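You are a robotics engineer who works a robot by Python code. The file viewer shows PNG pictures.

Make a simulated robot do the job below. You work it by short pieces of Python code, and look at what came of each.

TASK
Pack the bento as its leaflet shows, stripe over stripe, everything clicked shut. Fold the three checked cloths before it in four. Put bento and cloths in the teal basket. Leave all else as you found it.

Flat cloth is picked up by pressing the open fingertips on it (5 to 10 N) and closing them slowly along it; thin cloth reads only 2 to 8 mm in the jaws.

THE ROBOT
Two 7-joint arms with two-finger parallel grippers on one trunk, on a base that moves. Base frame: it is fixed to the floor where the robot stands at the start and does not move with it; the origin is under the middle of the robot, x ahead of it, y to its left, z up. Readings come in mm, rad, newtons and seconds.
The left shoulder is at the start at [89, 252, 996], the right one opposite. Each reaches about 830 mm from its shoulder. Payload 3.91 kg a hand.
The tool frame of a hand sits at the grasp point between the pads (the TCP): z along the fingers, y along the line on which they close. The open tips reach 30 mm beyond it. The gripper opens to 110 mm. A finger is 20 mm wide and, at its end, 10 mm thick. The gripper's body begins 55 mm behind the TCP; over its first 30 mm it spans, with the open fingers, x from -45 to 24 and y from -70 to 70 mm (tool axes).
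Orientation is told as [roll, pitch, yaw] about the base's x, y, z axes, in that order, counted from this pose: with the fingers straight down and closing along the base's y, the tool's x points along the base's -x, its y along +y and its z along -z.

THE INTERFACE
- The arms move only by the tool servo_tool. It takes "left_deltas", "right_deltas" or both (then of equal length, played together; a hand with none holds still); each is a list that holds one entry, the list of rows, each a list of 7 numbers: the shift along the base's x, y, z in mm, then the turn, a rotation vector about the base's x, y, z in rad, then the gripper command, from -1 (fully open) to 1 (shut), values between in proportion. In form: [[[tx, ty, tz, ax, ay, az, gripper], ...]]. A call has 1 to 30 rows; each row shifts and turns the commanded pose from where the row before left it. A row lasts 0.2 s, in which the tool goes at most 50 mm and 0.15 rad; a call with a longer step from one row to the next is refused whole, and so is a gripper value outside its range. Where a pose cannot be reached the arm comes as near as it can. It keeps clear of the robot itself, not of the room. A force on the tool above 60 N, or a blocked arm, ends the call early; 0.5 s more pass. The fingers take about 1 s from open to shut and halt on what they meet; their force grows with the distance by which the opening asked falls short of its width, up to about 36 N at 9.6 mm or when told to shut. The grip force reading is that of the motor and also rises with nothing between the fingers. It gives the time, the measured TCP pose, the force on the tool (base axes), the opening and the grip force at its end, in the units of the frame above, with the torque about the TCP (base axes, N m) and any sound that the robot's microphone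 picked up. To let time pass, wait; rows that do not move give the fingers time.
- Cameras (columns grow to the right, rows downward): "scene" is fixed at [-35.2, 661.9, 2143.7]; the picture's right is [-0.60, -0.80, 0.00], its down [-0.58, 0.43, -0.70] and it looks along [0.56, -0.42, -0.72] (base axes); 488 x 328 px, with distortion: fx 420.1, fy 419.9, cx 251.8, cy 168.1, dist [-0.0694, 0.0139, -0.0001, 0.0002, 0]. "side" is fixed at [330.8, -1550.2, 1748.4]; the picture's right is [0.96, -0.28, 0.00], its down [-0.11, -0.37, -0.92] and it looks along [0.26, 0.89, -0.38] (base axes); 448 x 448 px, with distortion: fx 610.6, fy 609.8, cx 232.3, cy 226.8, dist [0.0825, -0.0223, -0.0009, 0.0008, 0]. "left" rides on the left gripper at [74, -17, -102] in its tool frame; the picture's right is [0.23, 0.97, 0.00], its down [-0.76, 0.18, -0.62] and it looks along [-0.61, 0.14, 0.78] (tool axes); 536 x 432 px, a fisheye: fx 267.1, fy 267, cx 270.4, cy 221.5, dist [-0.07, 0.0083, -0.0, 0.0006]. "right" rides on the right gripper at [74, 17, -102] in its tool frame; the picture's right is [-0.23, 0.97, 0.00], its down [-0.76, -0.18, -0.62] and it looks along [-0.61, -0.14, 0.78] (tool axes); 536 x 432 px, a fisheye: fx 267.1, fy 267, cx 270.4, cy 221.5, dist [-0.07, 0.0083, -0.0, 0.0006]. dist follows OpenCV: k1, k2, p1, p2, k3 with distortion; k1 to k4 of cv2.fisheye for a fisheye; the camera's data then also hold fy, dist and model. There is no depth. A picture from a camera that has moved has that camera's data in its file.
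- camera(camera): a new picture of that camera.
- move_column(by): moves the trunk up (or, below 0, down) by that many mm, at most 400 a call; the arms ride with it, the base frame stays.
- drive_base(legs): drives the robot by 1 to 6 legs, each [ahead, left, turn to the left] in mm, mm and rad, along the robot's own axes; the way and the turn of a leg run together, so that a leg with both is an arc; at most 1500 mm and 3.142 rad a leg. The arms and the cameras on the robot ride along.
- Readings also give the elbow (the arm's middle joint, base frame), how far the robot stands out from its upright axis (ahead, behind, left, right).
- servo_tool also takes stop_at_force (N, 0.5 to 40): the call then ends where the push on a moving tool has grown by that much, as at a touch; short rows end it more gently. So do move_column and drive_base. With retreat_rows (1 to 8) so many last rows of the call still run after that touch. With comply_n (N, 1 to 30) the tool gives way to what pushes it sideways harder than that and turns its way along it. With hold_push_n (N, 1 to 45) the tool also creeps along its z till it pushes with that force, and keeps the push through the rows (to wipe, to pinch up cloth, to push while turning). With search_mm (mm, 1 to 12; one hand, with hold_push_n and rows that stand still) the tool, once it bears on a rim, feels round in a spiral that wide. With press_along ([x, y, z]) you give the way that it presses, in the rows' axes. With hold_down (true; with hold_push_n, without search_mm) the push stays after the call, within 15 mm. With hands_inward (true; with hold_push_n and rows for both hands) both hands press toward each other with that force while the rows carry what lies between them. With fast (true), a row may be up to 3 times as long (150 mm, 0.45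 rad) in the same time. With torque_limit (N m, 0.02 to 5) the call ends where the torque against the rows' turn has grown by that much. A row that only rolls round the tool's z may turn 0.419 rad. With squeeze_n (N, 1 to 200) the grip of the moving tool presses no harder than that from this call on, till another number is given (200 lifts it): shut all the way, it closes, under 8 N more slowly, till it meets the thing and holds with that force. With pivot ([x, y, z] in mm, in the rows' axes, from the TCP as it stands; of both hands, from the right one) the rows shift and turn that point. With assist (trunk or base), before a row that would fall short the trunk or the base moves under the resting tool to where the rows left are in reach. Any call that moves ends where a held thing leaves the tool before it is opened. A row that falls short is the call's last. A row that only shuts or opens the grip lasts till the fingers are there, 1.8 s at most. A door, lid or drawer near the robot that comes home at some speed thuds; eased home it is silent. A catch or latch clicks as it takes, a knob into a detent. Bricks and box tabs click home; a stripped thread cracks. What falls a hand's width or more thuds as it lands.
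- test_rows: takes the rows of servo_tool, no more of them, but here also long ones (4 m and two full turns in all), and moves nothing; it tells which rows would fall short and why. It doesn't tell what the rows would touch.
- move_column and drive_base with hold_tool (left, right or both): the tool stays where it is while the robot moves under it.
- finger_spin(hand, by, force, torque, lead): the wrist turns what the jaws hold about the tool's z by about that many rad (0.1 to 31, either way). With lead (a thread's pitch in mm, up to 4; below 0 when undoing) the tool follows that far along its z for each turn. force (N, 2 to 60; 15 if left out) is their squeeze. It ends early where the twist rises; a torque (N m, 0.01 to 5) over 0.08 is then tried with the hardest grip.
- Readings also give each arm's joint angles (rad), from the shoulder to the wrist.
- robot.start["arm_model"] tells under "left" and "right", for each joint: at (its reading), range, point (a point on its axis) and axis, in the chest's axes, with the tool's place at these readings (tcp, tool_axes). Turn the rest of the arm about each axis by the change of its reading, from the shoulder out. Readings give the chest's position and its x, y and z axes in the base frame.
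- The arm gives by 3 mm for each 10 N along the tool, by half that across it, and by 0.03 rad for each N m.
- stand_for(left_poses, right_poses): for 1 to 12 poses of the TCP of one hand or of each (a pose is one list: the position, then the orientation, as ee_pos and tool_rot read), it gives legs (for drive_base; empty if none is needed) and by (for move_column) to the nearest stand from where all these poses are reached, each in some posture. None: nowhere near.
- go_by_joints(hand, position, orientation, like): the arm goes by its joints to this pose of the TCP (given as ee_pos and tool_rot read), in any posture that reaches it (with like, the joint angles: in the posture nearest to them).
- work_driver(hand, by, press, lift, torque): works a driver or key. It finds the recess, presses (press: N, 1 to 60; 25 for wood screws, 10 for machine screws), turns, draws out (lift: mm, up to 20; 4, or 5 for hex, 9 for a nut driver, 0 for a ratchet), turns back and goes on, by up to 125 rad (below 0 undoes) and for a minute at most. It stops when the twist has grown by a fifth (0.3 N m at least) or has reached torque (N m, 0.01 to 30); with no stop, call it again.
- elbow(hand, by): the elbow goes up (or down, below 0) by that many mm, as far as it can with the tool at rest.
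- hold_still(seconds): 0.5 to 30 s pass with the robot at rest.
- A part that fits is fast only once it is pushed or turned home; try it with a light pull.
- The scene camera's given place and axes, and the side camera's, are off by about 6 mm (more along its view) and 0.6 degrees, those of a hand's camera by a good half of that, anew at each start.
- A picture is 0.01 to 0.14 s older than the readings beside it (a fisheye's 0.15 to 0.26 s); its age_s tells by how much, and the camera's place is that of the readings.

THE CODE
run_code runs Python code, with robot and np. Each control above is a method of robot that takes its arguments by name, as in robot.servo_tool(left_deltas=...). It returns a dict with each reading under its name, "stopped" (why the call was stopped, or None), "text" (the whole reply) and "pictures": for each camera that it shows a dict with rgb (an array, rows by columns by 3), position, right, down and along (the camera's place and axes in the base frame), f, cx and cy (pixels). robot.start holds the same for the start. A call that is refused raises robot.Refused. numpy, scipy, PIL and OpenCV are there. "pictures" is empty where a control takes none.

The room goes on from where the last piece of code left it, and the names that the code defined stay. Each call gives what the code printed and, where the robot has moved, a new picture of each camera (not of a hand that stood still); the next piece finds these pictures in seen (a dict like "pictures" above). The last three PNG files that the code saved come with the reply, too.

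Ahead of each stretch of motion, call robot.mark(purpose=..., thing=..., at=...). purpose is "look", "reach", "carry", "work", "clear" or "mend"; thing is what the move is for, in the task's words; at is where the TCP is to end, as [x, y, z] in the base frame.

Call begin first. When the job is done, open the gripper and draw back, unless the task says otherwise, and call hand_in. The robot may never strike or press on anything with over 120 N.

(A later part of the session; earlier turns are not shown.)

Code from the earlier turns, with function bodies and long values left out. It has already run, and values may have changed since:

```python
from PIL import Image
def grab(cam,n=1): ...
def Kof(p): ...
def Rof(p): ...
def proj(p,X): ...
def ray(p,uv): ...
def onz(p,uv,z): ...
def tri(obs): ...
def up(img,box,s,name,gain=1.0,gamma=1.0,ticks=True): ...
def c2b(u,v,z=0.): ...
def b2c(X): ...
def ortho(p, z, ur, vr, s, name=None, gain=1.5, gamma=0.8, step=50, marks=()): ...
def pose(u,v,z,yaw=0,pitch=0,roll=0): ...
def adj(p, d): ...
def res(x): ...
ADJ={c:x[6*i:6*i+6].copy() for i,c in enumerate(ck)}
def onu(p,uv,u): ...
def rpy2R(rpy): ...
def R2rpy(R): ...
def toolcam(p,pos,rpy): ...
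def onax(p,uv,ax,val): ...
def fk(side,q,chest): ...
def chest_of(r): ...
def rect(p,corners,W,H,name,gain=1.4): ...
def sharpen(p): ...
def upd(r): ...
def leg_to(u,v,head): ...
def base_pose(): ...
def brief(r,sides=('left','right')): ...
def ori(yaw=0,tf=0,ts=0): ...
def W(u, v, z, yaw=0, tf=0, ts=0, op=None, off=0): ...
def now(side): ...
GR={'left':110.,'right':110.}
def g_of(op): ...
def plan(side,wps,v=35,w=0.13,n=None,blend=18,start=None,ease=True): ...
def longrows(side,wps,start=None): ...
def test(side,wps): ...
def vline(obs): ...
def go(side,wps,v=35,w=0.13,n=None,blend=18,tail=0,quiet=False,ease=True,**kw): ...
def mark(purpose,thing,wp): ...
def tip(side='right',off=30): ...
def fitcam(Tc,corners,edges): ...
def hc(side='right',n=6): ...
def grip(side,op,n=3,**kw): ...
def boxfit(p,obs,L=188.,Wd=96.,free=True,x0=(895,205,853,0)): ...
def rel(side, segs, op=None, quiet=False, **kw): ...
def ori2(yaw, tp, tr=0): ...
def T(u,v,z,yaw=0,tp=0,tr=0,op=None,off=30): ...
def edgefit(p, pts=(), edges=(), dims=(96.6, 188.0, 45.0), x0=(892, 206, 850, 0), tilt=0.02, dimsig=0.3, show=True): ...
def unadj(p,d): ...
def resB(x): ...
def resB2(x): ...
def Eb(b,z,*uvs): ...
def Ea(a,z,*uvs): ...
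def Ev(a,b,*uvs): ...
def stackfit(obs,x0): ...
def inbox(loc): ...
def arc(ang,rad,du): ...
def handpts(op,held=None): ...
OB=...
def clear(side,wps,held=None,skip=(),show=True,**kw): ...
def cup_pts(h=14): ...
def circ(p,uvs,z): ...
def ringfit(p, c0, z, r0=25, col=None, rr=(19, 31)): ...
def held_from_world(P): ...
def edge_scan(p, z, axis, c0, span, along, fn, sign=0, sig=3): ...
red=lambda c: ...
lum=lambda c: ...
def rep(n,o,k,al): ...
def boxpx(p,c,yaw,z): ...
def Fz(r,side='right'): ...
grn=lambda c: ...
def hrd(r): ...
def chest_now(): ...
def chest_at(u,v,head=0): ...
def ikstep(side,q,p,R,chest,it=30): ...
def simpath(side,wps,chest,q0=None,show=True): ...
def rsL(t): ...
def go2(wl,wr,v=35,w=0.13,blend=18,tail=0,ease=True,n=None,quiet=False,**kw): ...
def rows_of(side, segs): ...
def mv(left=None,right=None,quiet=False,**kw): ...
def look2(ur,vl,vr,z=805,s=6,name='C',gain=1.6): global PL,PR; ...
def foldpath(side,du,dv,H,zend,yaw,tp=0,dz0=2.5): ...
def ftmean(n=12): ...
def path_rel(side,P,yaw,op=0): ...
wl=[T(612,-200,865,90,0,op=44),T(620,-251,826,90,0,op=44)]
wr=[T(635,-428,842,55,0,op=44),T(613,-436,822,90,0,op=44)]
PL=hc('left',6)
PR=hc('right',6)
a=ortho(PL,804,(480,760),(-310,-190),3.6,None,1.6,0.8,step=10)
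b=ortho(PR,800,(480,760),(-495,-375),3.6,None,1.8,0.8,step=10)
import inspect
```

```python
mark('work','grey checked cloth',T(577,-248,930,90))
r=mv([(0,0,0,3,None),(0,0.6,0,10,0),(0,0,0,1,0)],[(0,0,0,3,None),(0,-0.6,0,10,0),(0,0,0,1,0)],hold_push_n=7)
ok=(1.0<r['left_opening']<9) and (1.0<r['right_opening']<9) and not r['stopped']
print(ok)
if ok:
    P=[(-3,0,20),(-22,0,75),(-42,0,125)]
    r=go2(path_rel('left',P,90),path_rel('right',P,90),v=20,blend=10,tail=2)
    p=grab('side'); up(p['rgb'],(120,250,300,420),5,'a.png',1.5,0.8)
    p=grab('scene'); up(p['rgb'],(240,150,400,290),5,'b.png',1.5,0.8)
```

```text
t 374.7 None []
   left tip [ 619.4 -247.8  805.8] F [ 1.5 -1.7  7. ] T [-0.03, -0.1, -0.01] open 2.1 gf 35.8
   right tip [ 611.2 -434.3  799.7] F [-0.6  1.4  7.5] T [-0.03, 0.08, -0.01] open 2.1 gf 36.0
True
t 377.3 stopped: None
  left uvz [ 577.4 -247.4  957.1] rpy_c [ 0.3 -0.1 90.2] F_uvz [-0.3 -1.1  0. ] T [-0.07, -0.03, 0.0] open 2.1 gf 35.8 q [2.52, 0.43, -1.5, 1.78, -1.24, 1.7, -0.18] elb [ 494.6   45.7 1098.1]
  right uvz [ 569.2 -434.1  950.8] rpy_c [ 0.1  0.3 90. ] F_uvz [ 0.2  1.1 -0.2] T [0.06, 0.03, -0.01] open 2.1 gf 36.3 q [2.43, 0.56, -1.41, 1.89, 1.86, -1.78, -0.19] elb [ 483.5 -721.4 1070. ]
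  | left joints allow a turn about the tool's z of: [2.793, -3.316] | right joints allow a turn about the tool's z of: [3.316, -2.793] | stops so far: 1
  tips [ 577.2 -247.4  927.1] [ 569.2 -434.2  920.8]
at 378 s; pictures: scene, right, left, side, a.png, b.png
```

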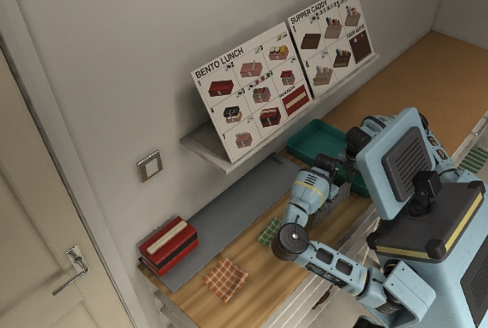

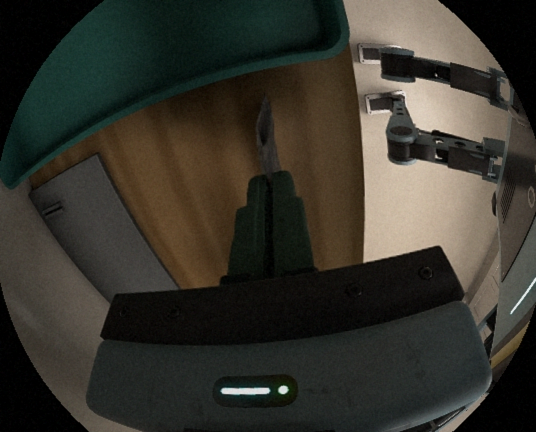

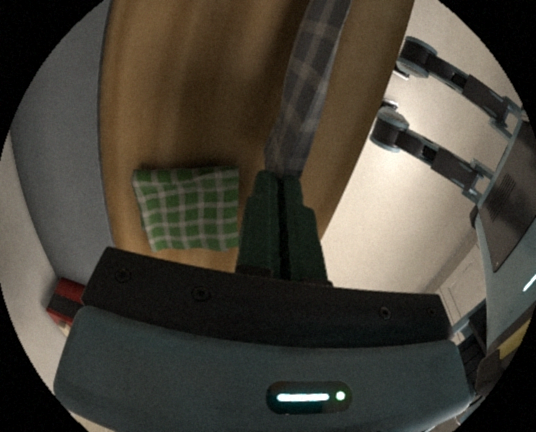

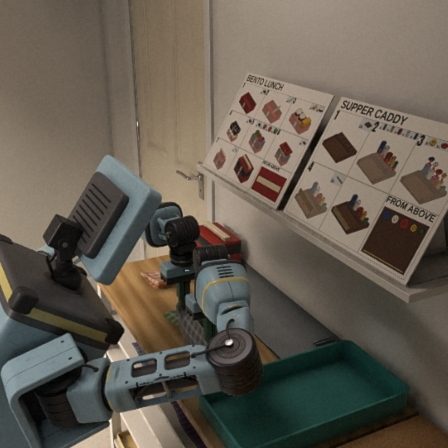

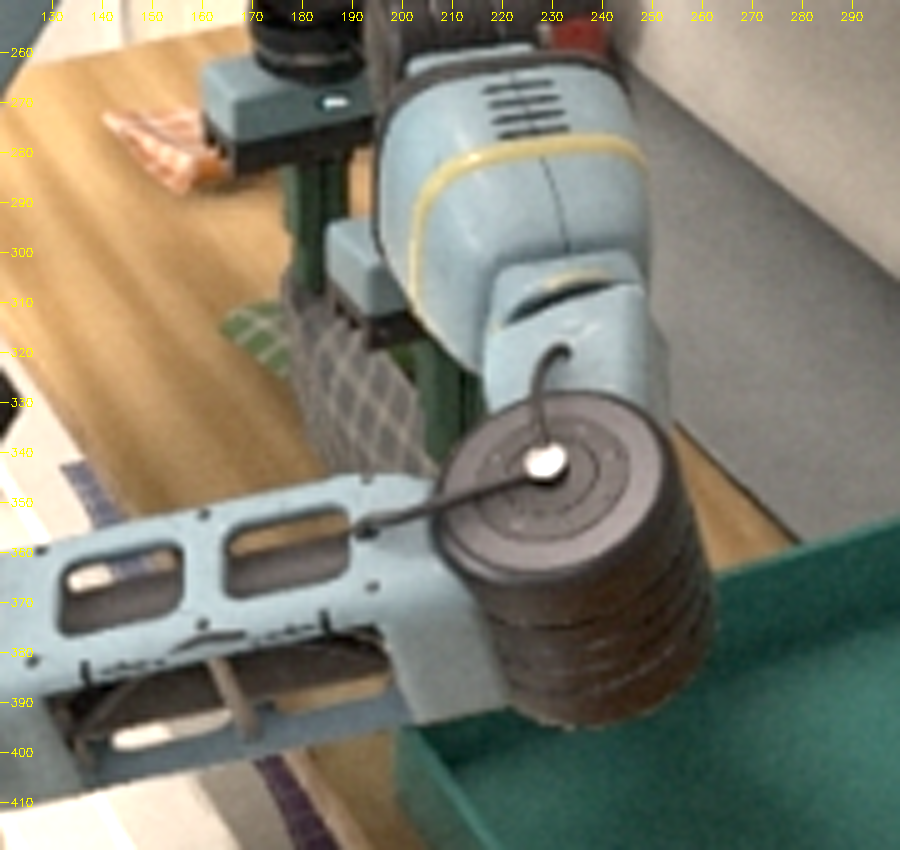

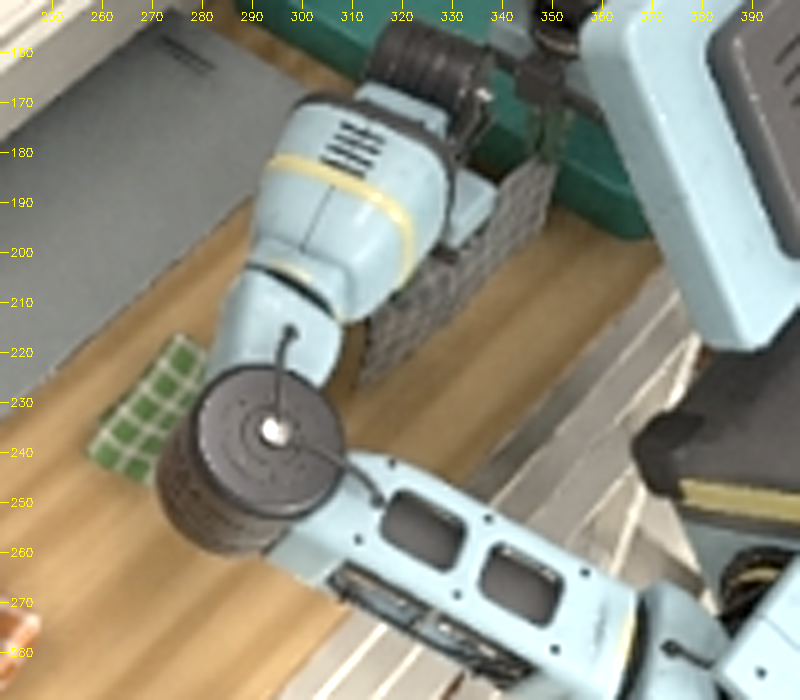

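```python
mark('work','grey checked cloth',T(711,-248,816,90))
P=[(18,0,-13),(80,0,-66),(118,0,-97),(134,0,-111)]
r=go2(path_rel('left',P,90),path_rel('right',P,90),v=16,blend=7)
if not r['stopped']:
    mark('clear','grey checked cloth',T(728,-248,845,90))
    GR['left']=3;GR['right']=3
    S=[(1,0,-1,1,7),(14,0,0,4,35),(2,0,10,1,35),(0,0,20,1,35),(0,0,0,2,35)]
    r=mv(S,S)
    look2((540,780),(-380,-190),(-500,-340),z=803,s=4,name='a.png')
    p=grab('scene'); up(p['rgb'],(240,150,400,290),5,'b.png',1.5,0.8)
```

```text
t 381.3 stopped: None
  left uvz [ 711.6 -247.1  846.1] rpy_c [ 0.3 -0.1 90.2] F_uvz [-0.5 -1.4  0.2] T [-0.08, -0.04, 0.0] open 2.1 gf 36.3 q [2.31, 0.28, -1.62, 1.28, -1.46, 1.58, -0.56] elb [ 522.5   -3.8 1030.1]
  right uvz [ 704.1 -434.2  839.6] rpy_c [ 0.3 -0.1 90.1] F_uvz [-0.   1.4  0. ] T [0.04, 0.01, -0.01] open 2.1 gf 36.2 q [2.24, 0.41, -1.53, 1.4, 1.6, -1.63, -0.58] elb [ 512.1 -675.  1010. ]
  | left joints allow a turn about the tool's z of: [2.443, -3.84] | right joints allow a turn about the tool's z of: [3.491, -2.269] | stops so far: 1
  tips [ 711.4 -247.   816.1] [ 704.  -434.1  809.6]
t 383.3 None []
   left tip [ 728.5 -246.5  845. ] F [ 0.1 -0.1  0. ] T [0.01, 0.02, 0.0] open 34.6 gf 0.2
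   right tip [ 720.7 -434.6  839.1] F [-0.1  0.1 -0.2] T [-0.01, -0.02, -0.02] open 35.4 gf 0.0
at 383 s; pictures: scene, right, left, side, a.png, b.png
```

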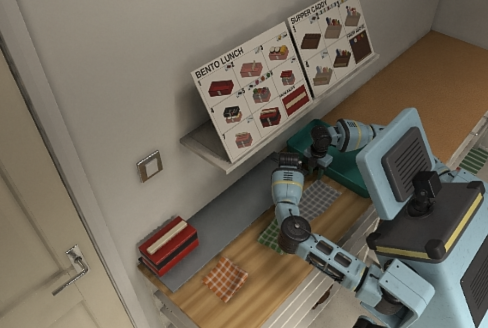

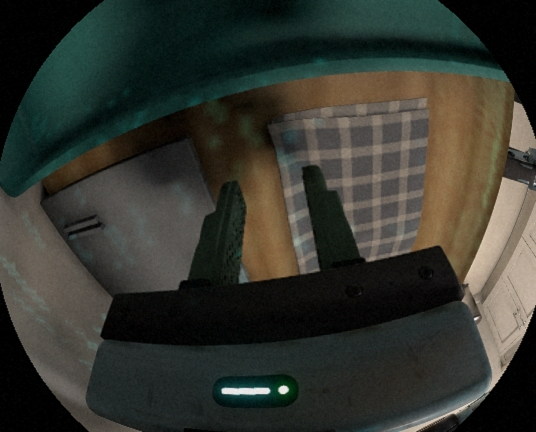

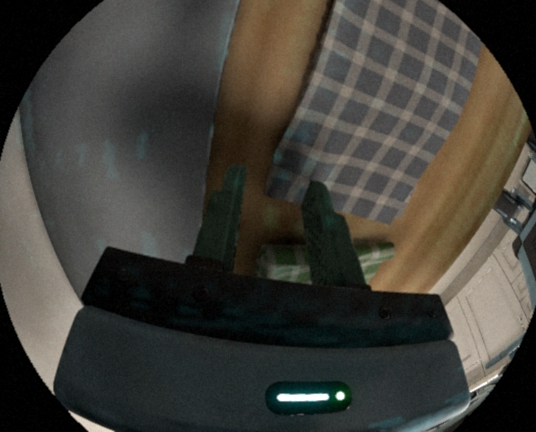

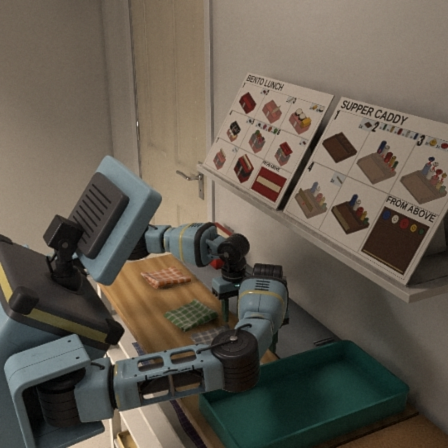

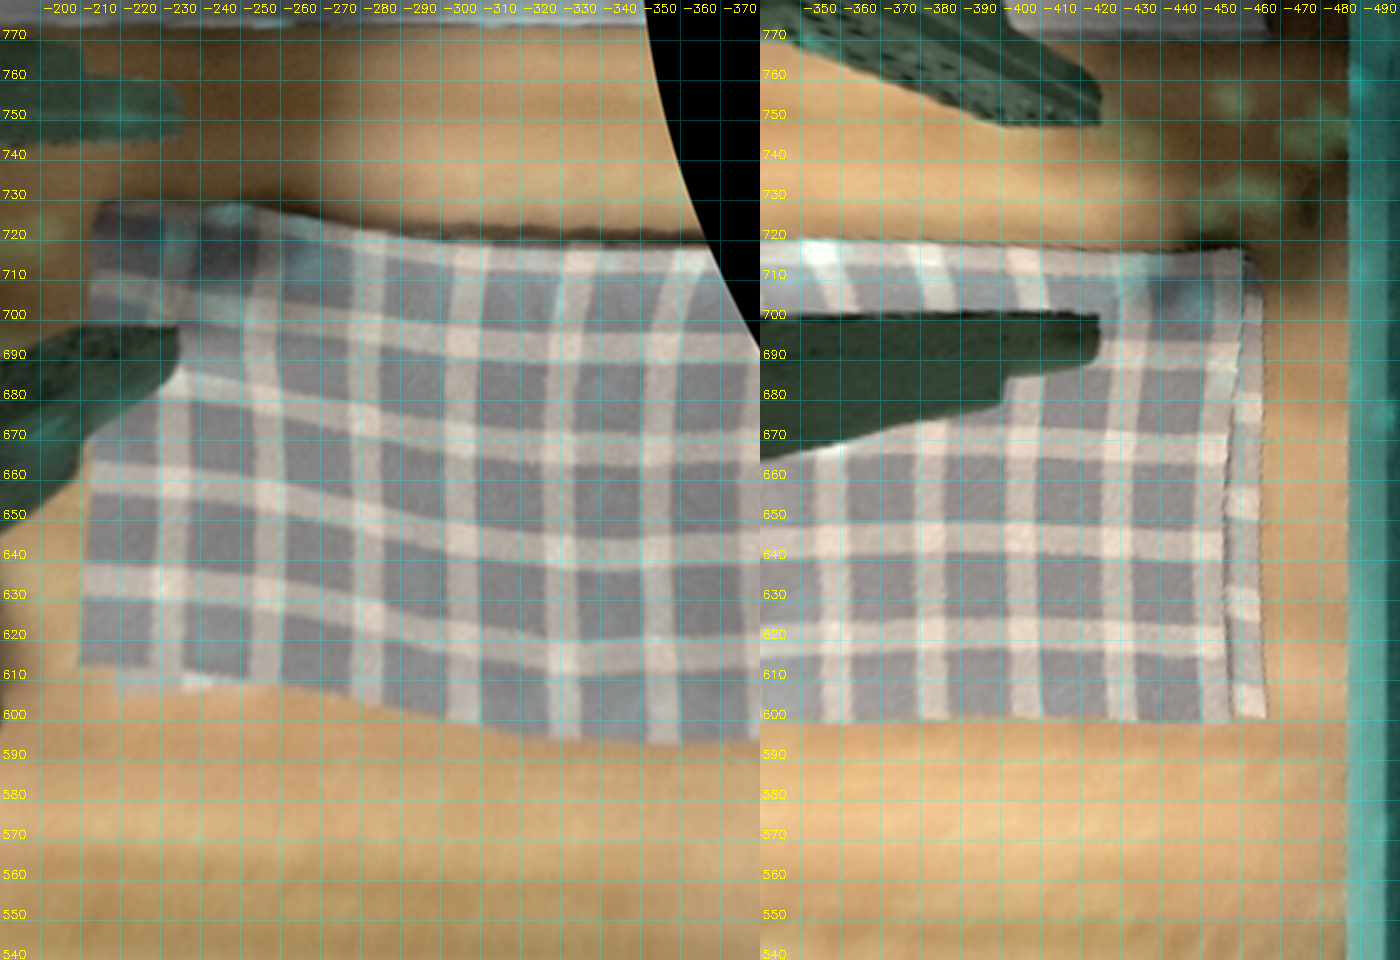

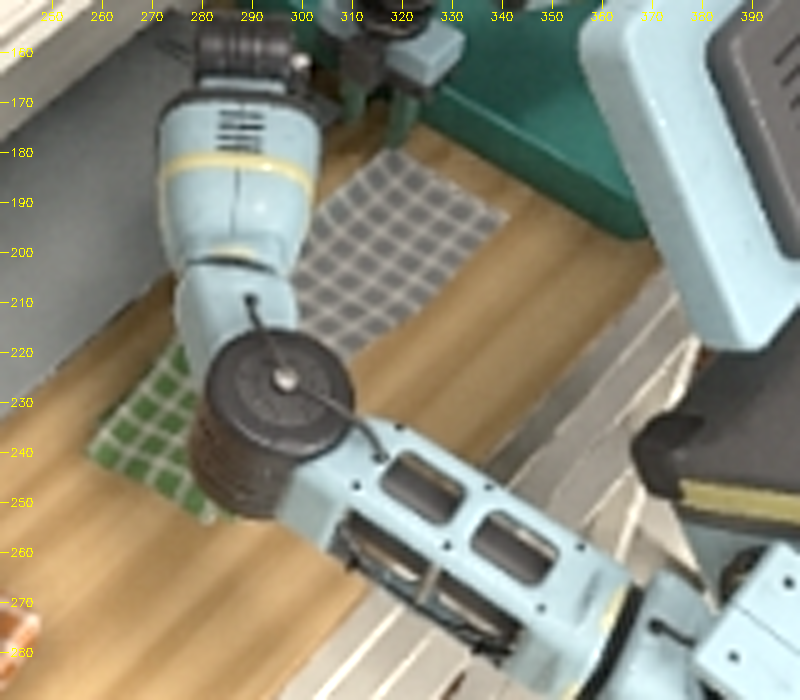

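```python
wr=[T(700,-400,850,55,op=44),T(670,-339,830,0,op=44)]
wl=[T(700,-170,880,90,op=35),T(630,-20,910,90,op=35)]
print(test('right',wr)); print(test('left',wl))
clear('right',wr); clear('left',wl)
mark('reach','grey checked cloth',wr[-1])
r=go2(wl,wr,v=30,w=0.13,blend=25,tail=2)
PR=hc('right',6)
ortho(PR,803,(570,750),(-490,-190),4.5,'a.png',1.6,0.8,step=10);
```

```text
every row is in reach
every row is in reach
clearance {}
clearance {}
t 386.6 stopped: None
  left uvz [629.4 -19.8 940.4] rpy_c [-0.2  0.2 90.2] F_uvz [-0.  -0.1 -0.1] T [0.01, -0.01, -0.01] open 34.6 gf 0.0 q [2.48, 0.94, -1.55, 1.76, -1.35, 1.78, -0.72] elb [ 408.3  185.1 1060.1]
  right uvz [ 669.7 -338.8  859.4] rpy_c [-0.1 -0.2 -0.1] F_uvz [-1.5 -0.8  4.8] T [0.08, -0.25, -0.02] open 44.5 gf 0.1 q [2.3, 0.21, -1.56, 1.39, 1.66, -1.62, 1.18] elb [ 525.2 -610.1 1030.9]
  | left joints allow a turn about the tool's z of: [2.269, -3.665] | right joints allow a turn about the tool's z of: [1.745, -4.189] | stops so far: 1
  tips [629.5 -19.9 910.4] [ 669.8 -338.8  829.4]
at 387 s; pictures: scene, right, left, side, a.png
```

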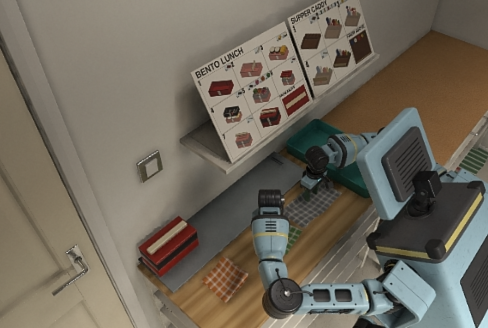

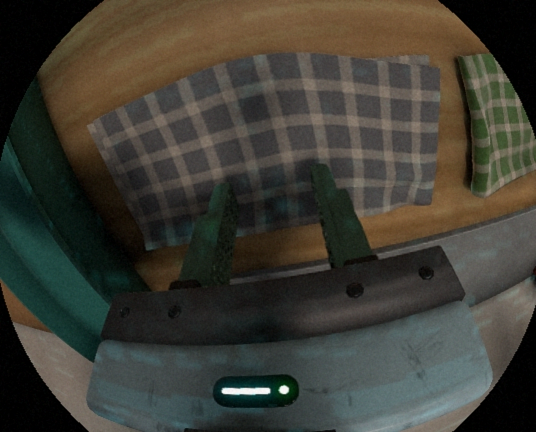

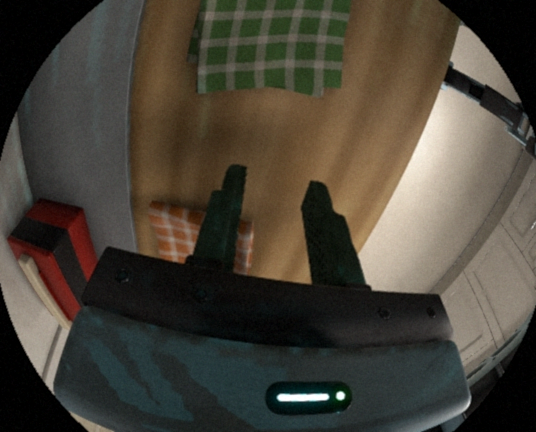

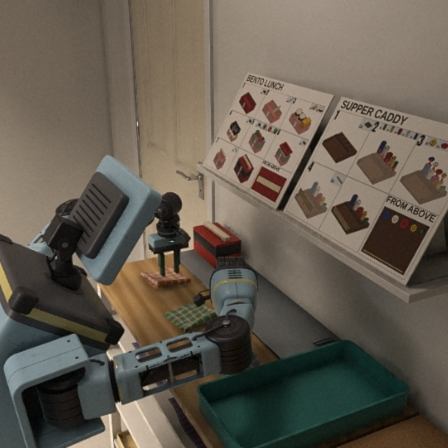

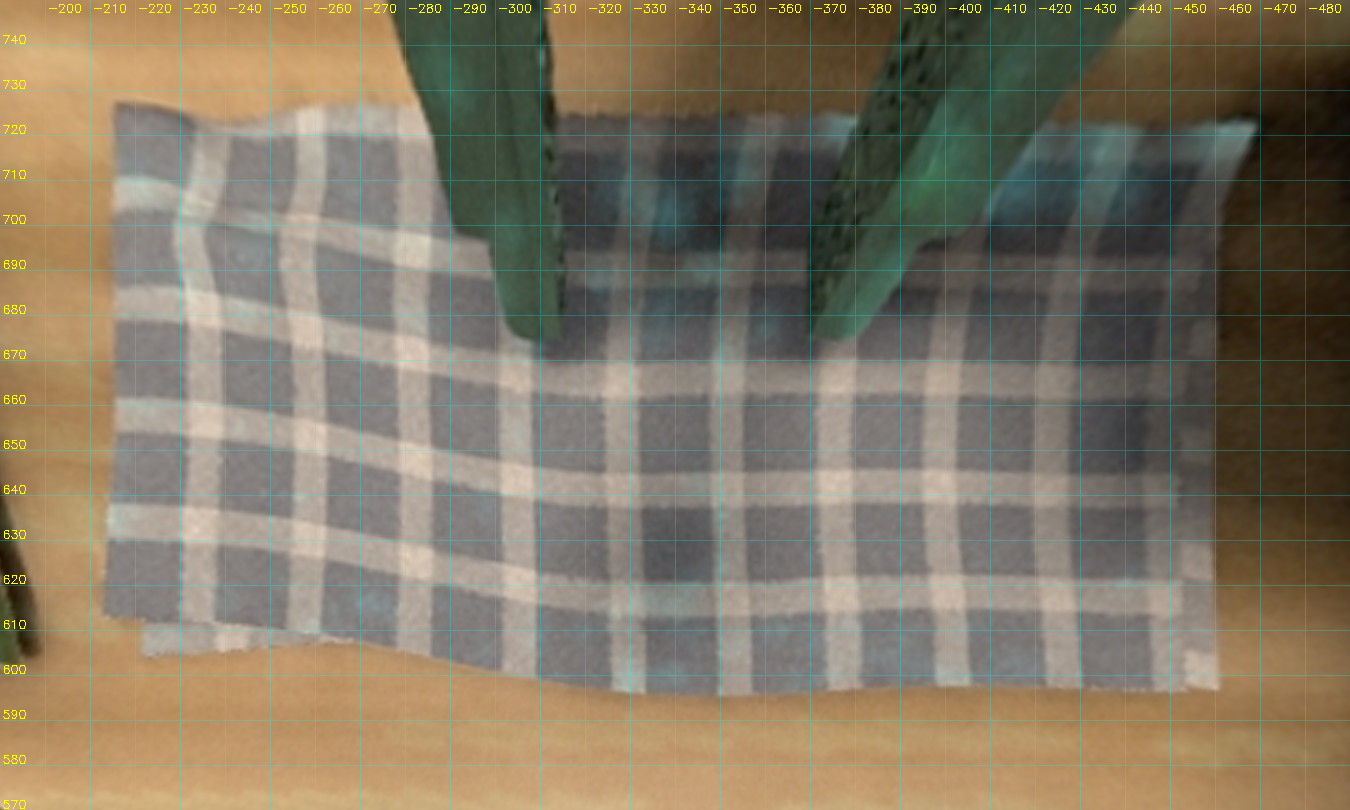

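```python
mark('reach','grey checked cloth',T(671,-337,802,0))
r=mv(right=[(1.5,1.8,-21,2,None,-1),(0,0,-12,5,None)],stop_at_force=3)
if r['stopped'] and tip()[2]<808:
    mark('work','grey checked cloth',T(671,-337,930,0))
    r=mv(right=[(0,0,0,3,None),(0,0,0,10,0),(0,0,0,1,0)],hold_push_n=9)
    if 2.5<r['right_opening']<10 and not r['stopped']:
        t=tip()
        wr=[T(t[0],t[1],t[2]+20,-1,op=0),T(t[0],t[1],t[2]+80,-1,op=0),T(t[0],t[1],t[2]+140,-1,op=0)]
        r=go('right',wr,v=20,blend=10,tail=2)
        p=grab('side'); up(p['rgb'],(120,250,300,420),5,'a.png',1.5,0.8)
        p=grab('scene'); up(p['rgb'],(240,130,400,270),5,'b.png',1.5,0.8)
        p=grab('left'); up(p['rgb'],(150,0,400,200),4,'c.png',1.5,0.8)
```

```text
Traceback (most recent call last):
  File "code170", line 2, in <module>
    r=mv(right=[(1.5,1.8,-21,2,None,-1),(0,0,-12,5,None)],stop_at_force=3)
  File "code131", line 28, in mv
    if sg is not None: rows,G[s]=rows_of(s,sg); a[s+'_deltas']=[rows]
                                 ~~~~~~~^^^^^^
  File "code131", line 22, in rows_of
    n=s[3]; d=c2b(*s[:3])/n; a=RZ@np.radians(s[5])/n if len(s)>5 else np.zeros(3); g1=g if s[4] is None else s[4]
                               ~~^~~~~~~~~~~~~~~~~
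ValueError: matmul: Input operand 1 does not have enough dimensions (has 0, gufunc core with signature (n?,k),(k,m?)->(n?,m?) requires 1)
at 387 s; pictures: none, as the robot has not moved
```

```python
mark('reach','grey checked cloth',T(671,-337,802,0))
r=mv(right=[(1.5,1.8,-21,2,None,(0,0,-1)),(0,0,-12,5,None)],stop_at_force=3)
if r['stopped'] and tip()[2]<808:
    mark('work','grey checked cloth',T(671,-337,930,0))
    r=mv(right=[(0,0,0,3,None),(0,0,0,10,0),(0,0,0,1,0)],hold_push_n=9)
    if 2.5<r['right_opening']<10 and not r['stopped']:
        t=tip()
        wr=[T(t[0],t[1],t[2]+20,-1,op=0),T(t[0],t[1],t[2]+80,-1,op=0),T(t[0],t[1],t[2]+140,-1,op=0)]
        r=go('right',wr,v=20,blend=10,tail=2)
        p=grab('side'); up(p['rgb'],(120,250,300,420),5,'a.png',1.5,0.8)
        p=grab('scene'); up(p['rgb'],(240,130,400,270),5,'b.png',1.5,0.8)
        p=grab('left'); up(p['rgb'],(150,0,400,200),4,'c.png',1.5,0.8)
```

```text
t 389.1 stopped in row 7 (right hand): the force on the tool changed by as much as was asked; the commanded pose now lies on the row's line, as far along as the tool got []
   right tip [ 671.6 -336.9  800.3] F [ 0.2 -0.5  0.8] T [0.04, -0.01, 0.01] open 44.5 gf 0.1
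t 392.6 None []
   right tip [ 671.8 -338.2  799.9] F [ 0.2 -1.6  9.8] T [-0.07, -0.05, -0.03] open 8.6 gf 32.8
t 394.9 stopped: None
  right uvz [ 672.  -337.3  965.3] rpy_c [ 0.   0.1 -1. ] F_uvz [ 0.4 -0.3 -0.1] T [0.03, 0.05, -0.01] open 8.3 gf 32.1 q [2.43, 0.16, -1.44, 1.26, 1.74, -1.8, 1.15] elb [ 518.2 -594.6 1080.1]
  | right joints allow a turn about the tool's z of: [1.92, -4.014] | stops so far: 1
at 396 s; pictures: scene, right, side, a.png, b.png, c.png
```

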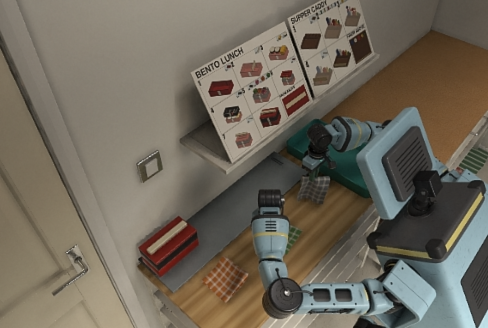

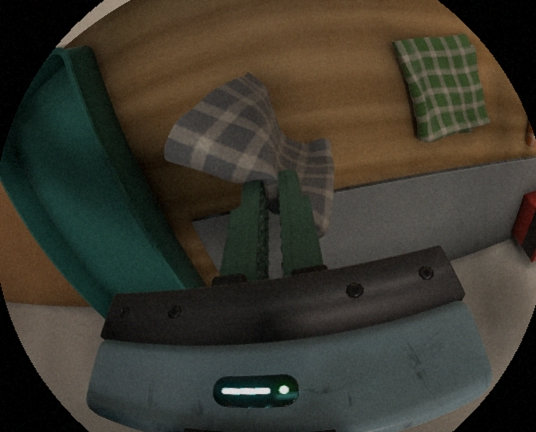

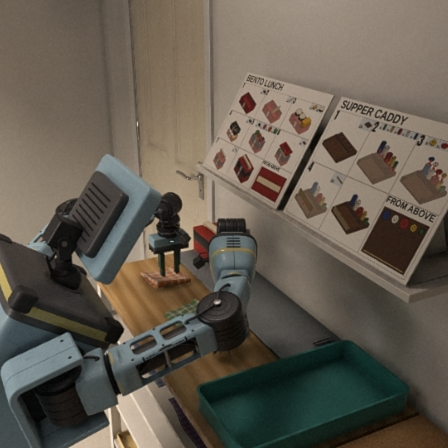

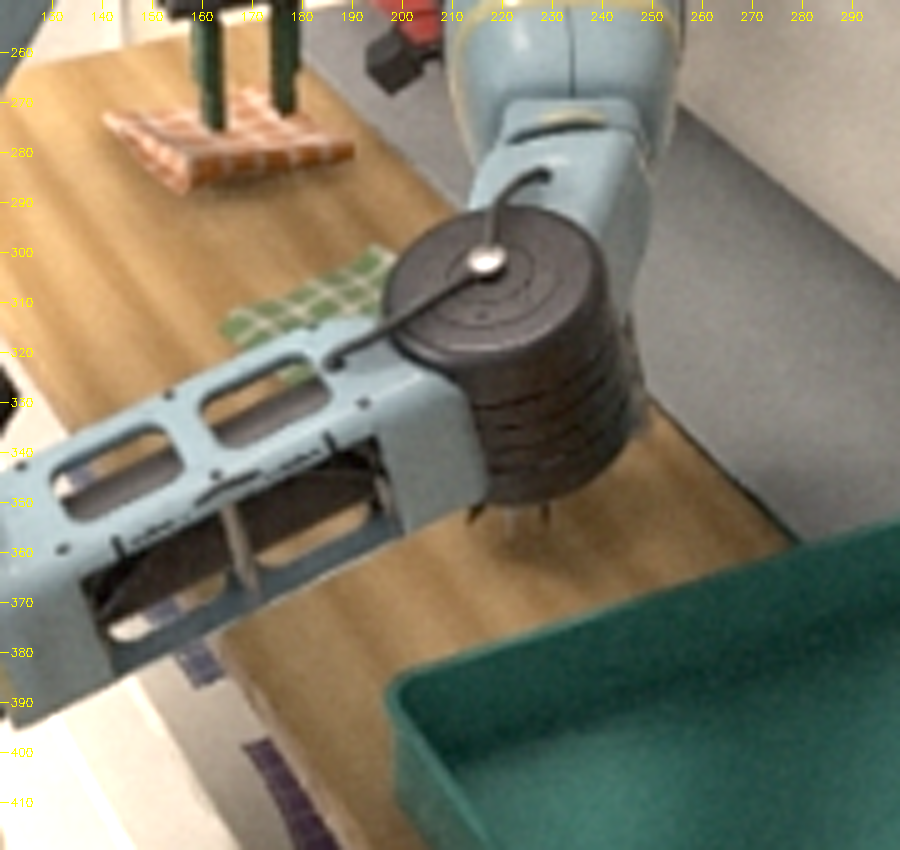

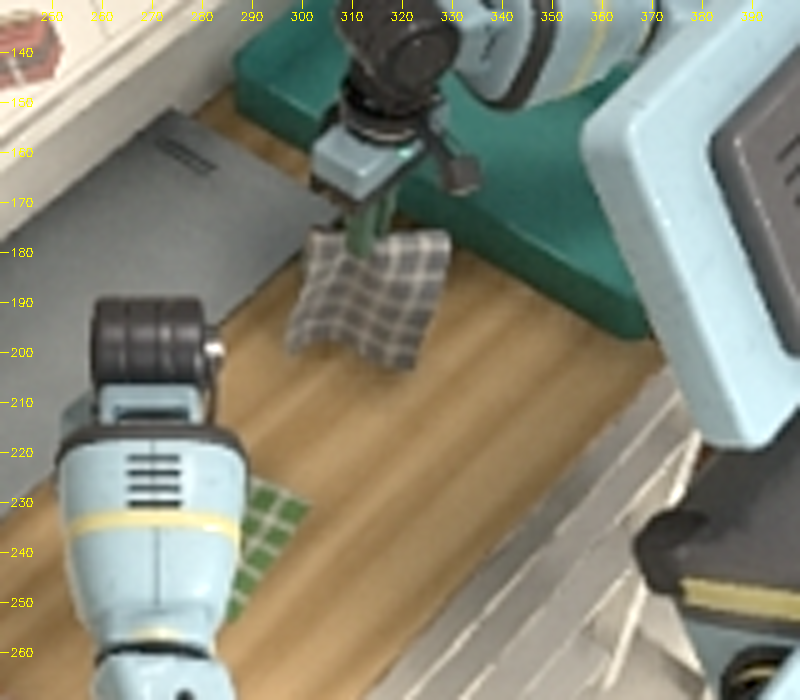

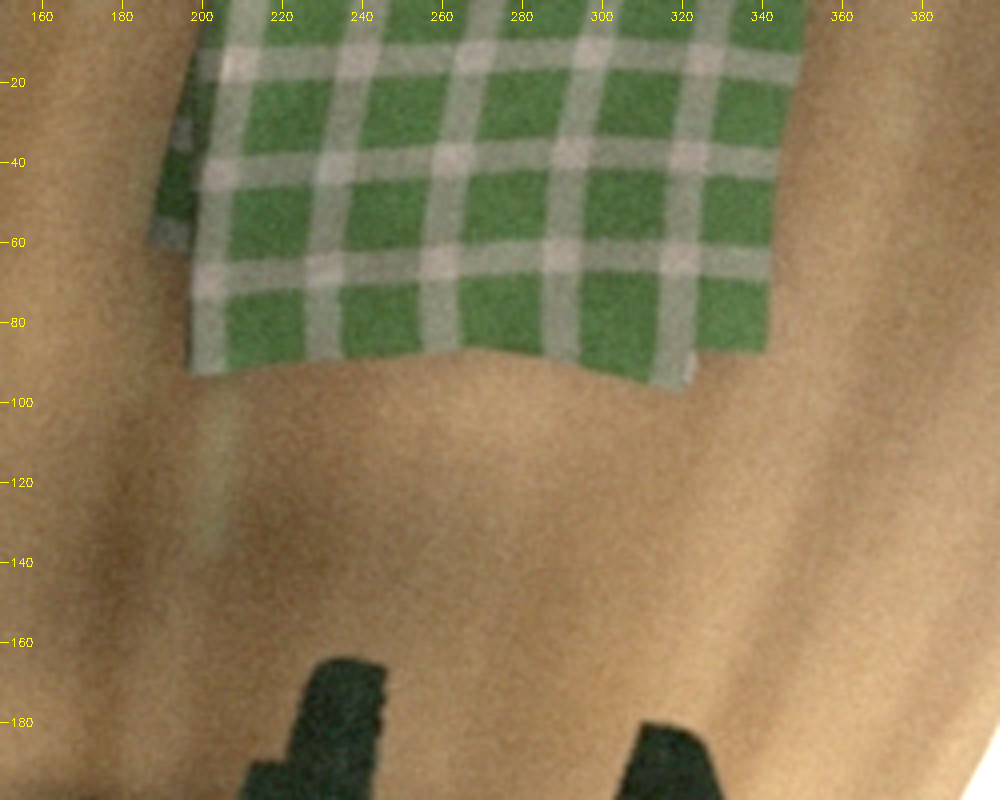

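```python
PR=hc('right',8); up(PR['rgb'],(140,50,380,270),4.5,'a.png',1.8,0.75)
p=grab('scene',10); up(p['rgb'],(280,155,350,215),14,'b.png',1.5,0.8)
p=grab('side',10); up(p['rgb'],(190,290,270,380),10,'c.png',1.5,0.8)
```

```text
at 396 s; pictures: a.png, b.png, c.png
```

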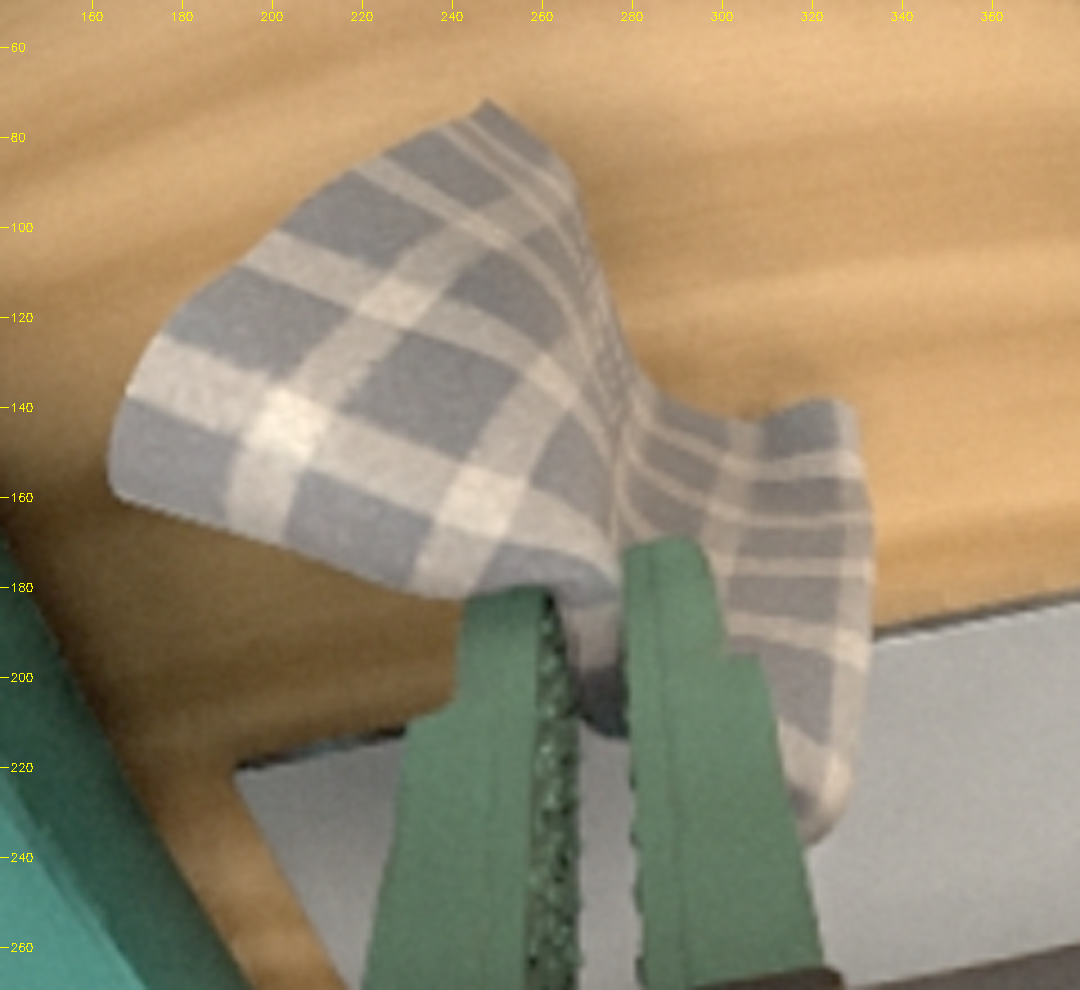

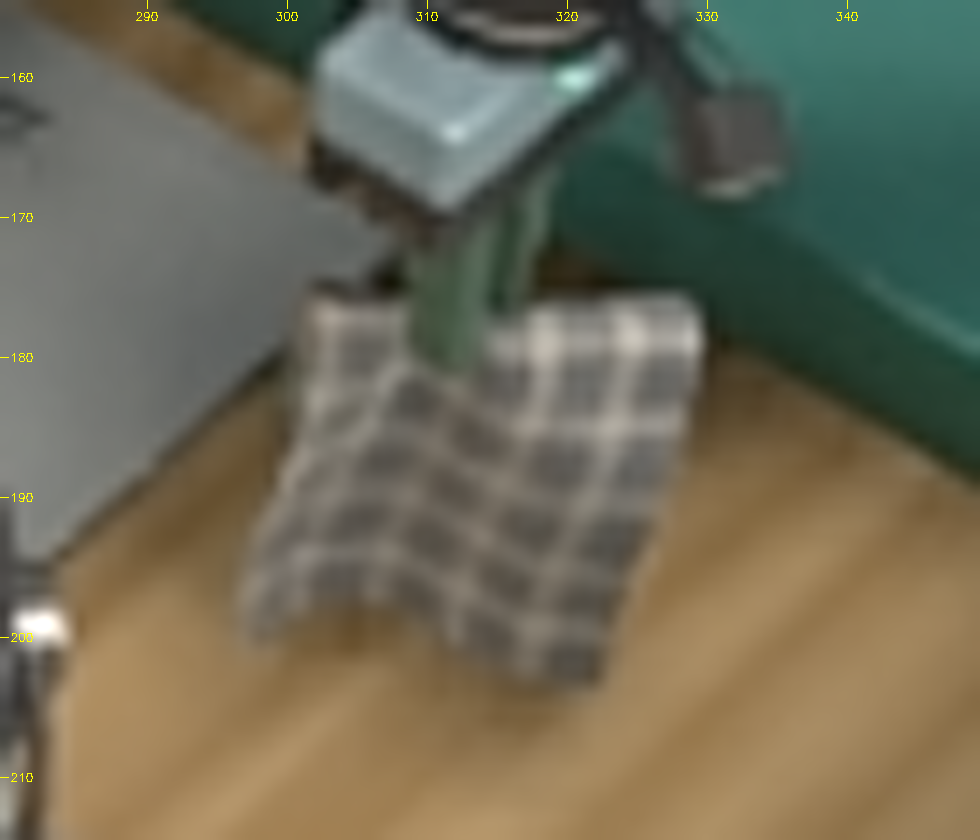

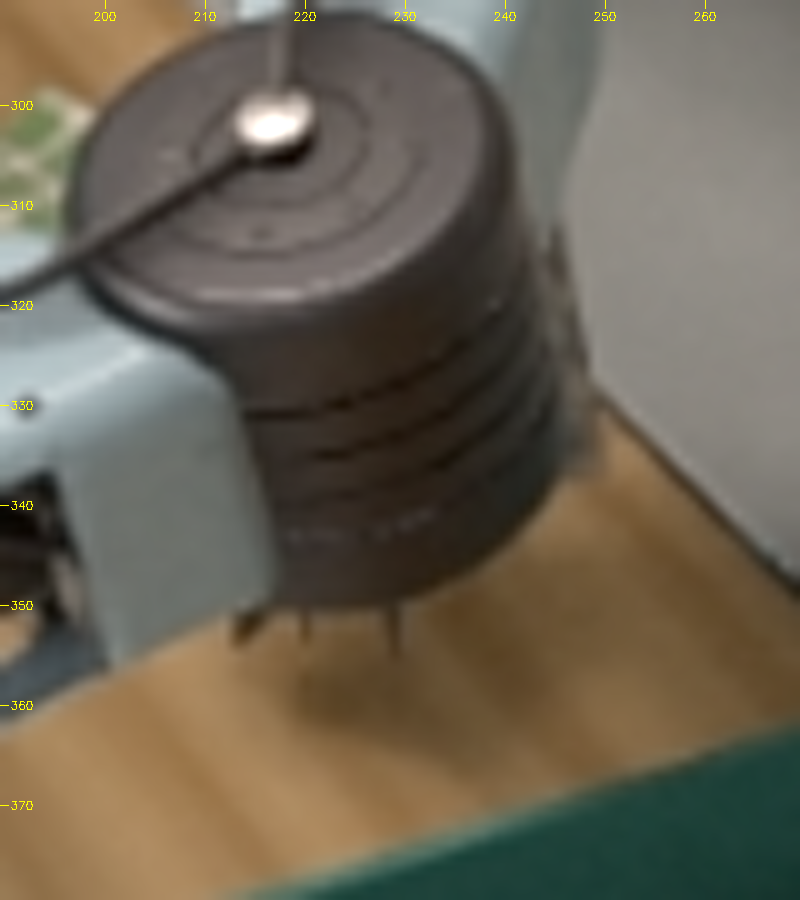

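```python
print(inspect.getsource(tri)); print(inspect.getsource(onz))
S=adj(grab('scene',4),ADJ['S']); D=adj(grab('side',4),ADJ['D'])
for nm,a,b in [('near crease',(165,158),(329.5,176)),('far crease',(322,236),(302,175)),('near bottom',(248,72),(322,203.5)),('far bottom',(327,140),(298,200))]:
    try:
        X=tri([PR,S],[a,b])
    except Exception as e:
        X=tri((PR,a),(S,b))
    print(nm,X if isinstance(X,tuple) else b2c(X))
print({k:v for k,v in OB.items()})
```

```text
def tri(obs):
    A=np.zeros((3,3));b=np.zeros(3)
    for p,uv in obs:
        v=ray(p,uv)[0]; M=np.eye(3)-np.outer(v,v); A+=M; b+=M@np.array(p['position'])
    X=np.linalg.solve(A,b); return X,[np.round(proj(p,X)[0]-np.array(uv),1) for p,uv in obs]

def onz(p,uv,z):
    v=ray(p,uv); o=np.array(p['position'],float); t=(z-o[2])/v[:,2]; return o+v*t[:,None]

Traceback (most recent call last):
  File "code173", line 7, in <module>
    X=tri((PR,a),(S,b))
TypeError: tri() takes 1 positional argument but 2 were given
at 396 s; pictures: none, as the robot has not moved
```

```python
for nm,a,b in [('near crease',(165,158),(329.5,176)),('far crease',(322,236),(302,175)),('near bottom',(248,72),(322,203.5)),('far bottom',(327,140),(298,200))]:
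    X,e=tri([(PR,a),(S,b)]); print(nm,b2c(X),e)
for px in [(213,354),(220,354),(229,355),(247,337)]:
    print(px,[b2c(onz(D,px,z)[0]).tolist() for z in (805,820,835)])
print({k:v for k,v in OB.items()})
ortho(D,870,(450,1000),(-800,-440),2.2,'a.png',1.6,0.8,step=50); ortho(D,805,(450,1000),(-800,-440),2.2,'b.png',1.6,0.8,step=50);
ortho(PR,868,(450,800),(-700,-440),3,'c.png',2.2,0.7,step=50);
```

```text
near crease [ 627.8 -382.8  952.5] [array([-4.3, -5.4]), array([-0.9, -0.3])]
far crease [ 705.8 -315.8  950.7] [array([-0.8,  4.8]), array([0.2, 0.7])]
near bottom [ 614.  -343.4  829.7] [array([0.2, 0.2]), array([0.1, 0. ])]
far bottom [ 693.9 -288.9  835.9] [array([0.4, 1.4]), array([0.3, 0.2])]
(213, 354) [[626.4066007560397, -328.85180226219813, 805.0], [616.7788689946406, -348.8205629291414, 819.9999999999999], [607.1511372332411, -368.7893235960845, 835.0]]
(220, 354) [[643.0978331306451, -337.6230669445598, 805.0], [633.2051423852749, -357.4525913150918, 820.0], [623.3124516399047, -377.2821156856238, 835.0]]
(229, 355) [[662.4101382601077, -353.0268365681079, 805.0], [652.2108812510611, -372.6118393205126, 820.0], [642.0116242420142, -392.1968420729173, 835.0]]
(247, 337) [[748.1421537637874, -298.4594596644433, 805.0], [736.5819746123954, -318.91067267729284, 820.0], [725.0217954610033, -339.36188569014223, 835.0]]
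{'wall': (968, 1100, -2000, 2000, 0, 2000), 'shelf': (750, 970, -880, 42, 1202, 1500), 'counter': (477, 955, -1500, 325, 700, 805), 'mat': (770, 975, -470, 313, 700, 812), 'bento': (851, 952, 116, 306, 800, 902), 'bkL': (497, 945, -512, -498, 800, 872), 'bkR': (497, 945, -745, -735, 800, 872), 'bkN': (497, 507, -745, -500, 800, 872), 'bkF': (935, 945, -745, -500, 800, 872), 'ribs': (883, 920, 125, 298, 900, 917), 'orangeC': (612, 756, 85, 218, 800, 822), 'greenC': (583, 725, -195, -40, 800, 824)}
at 396 s; pictures: a.png, b.png, c.png
```

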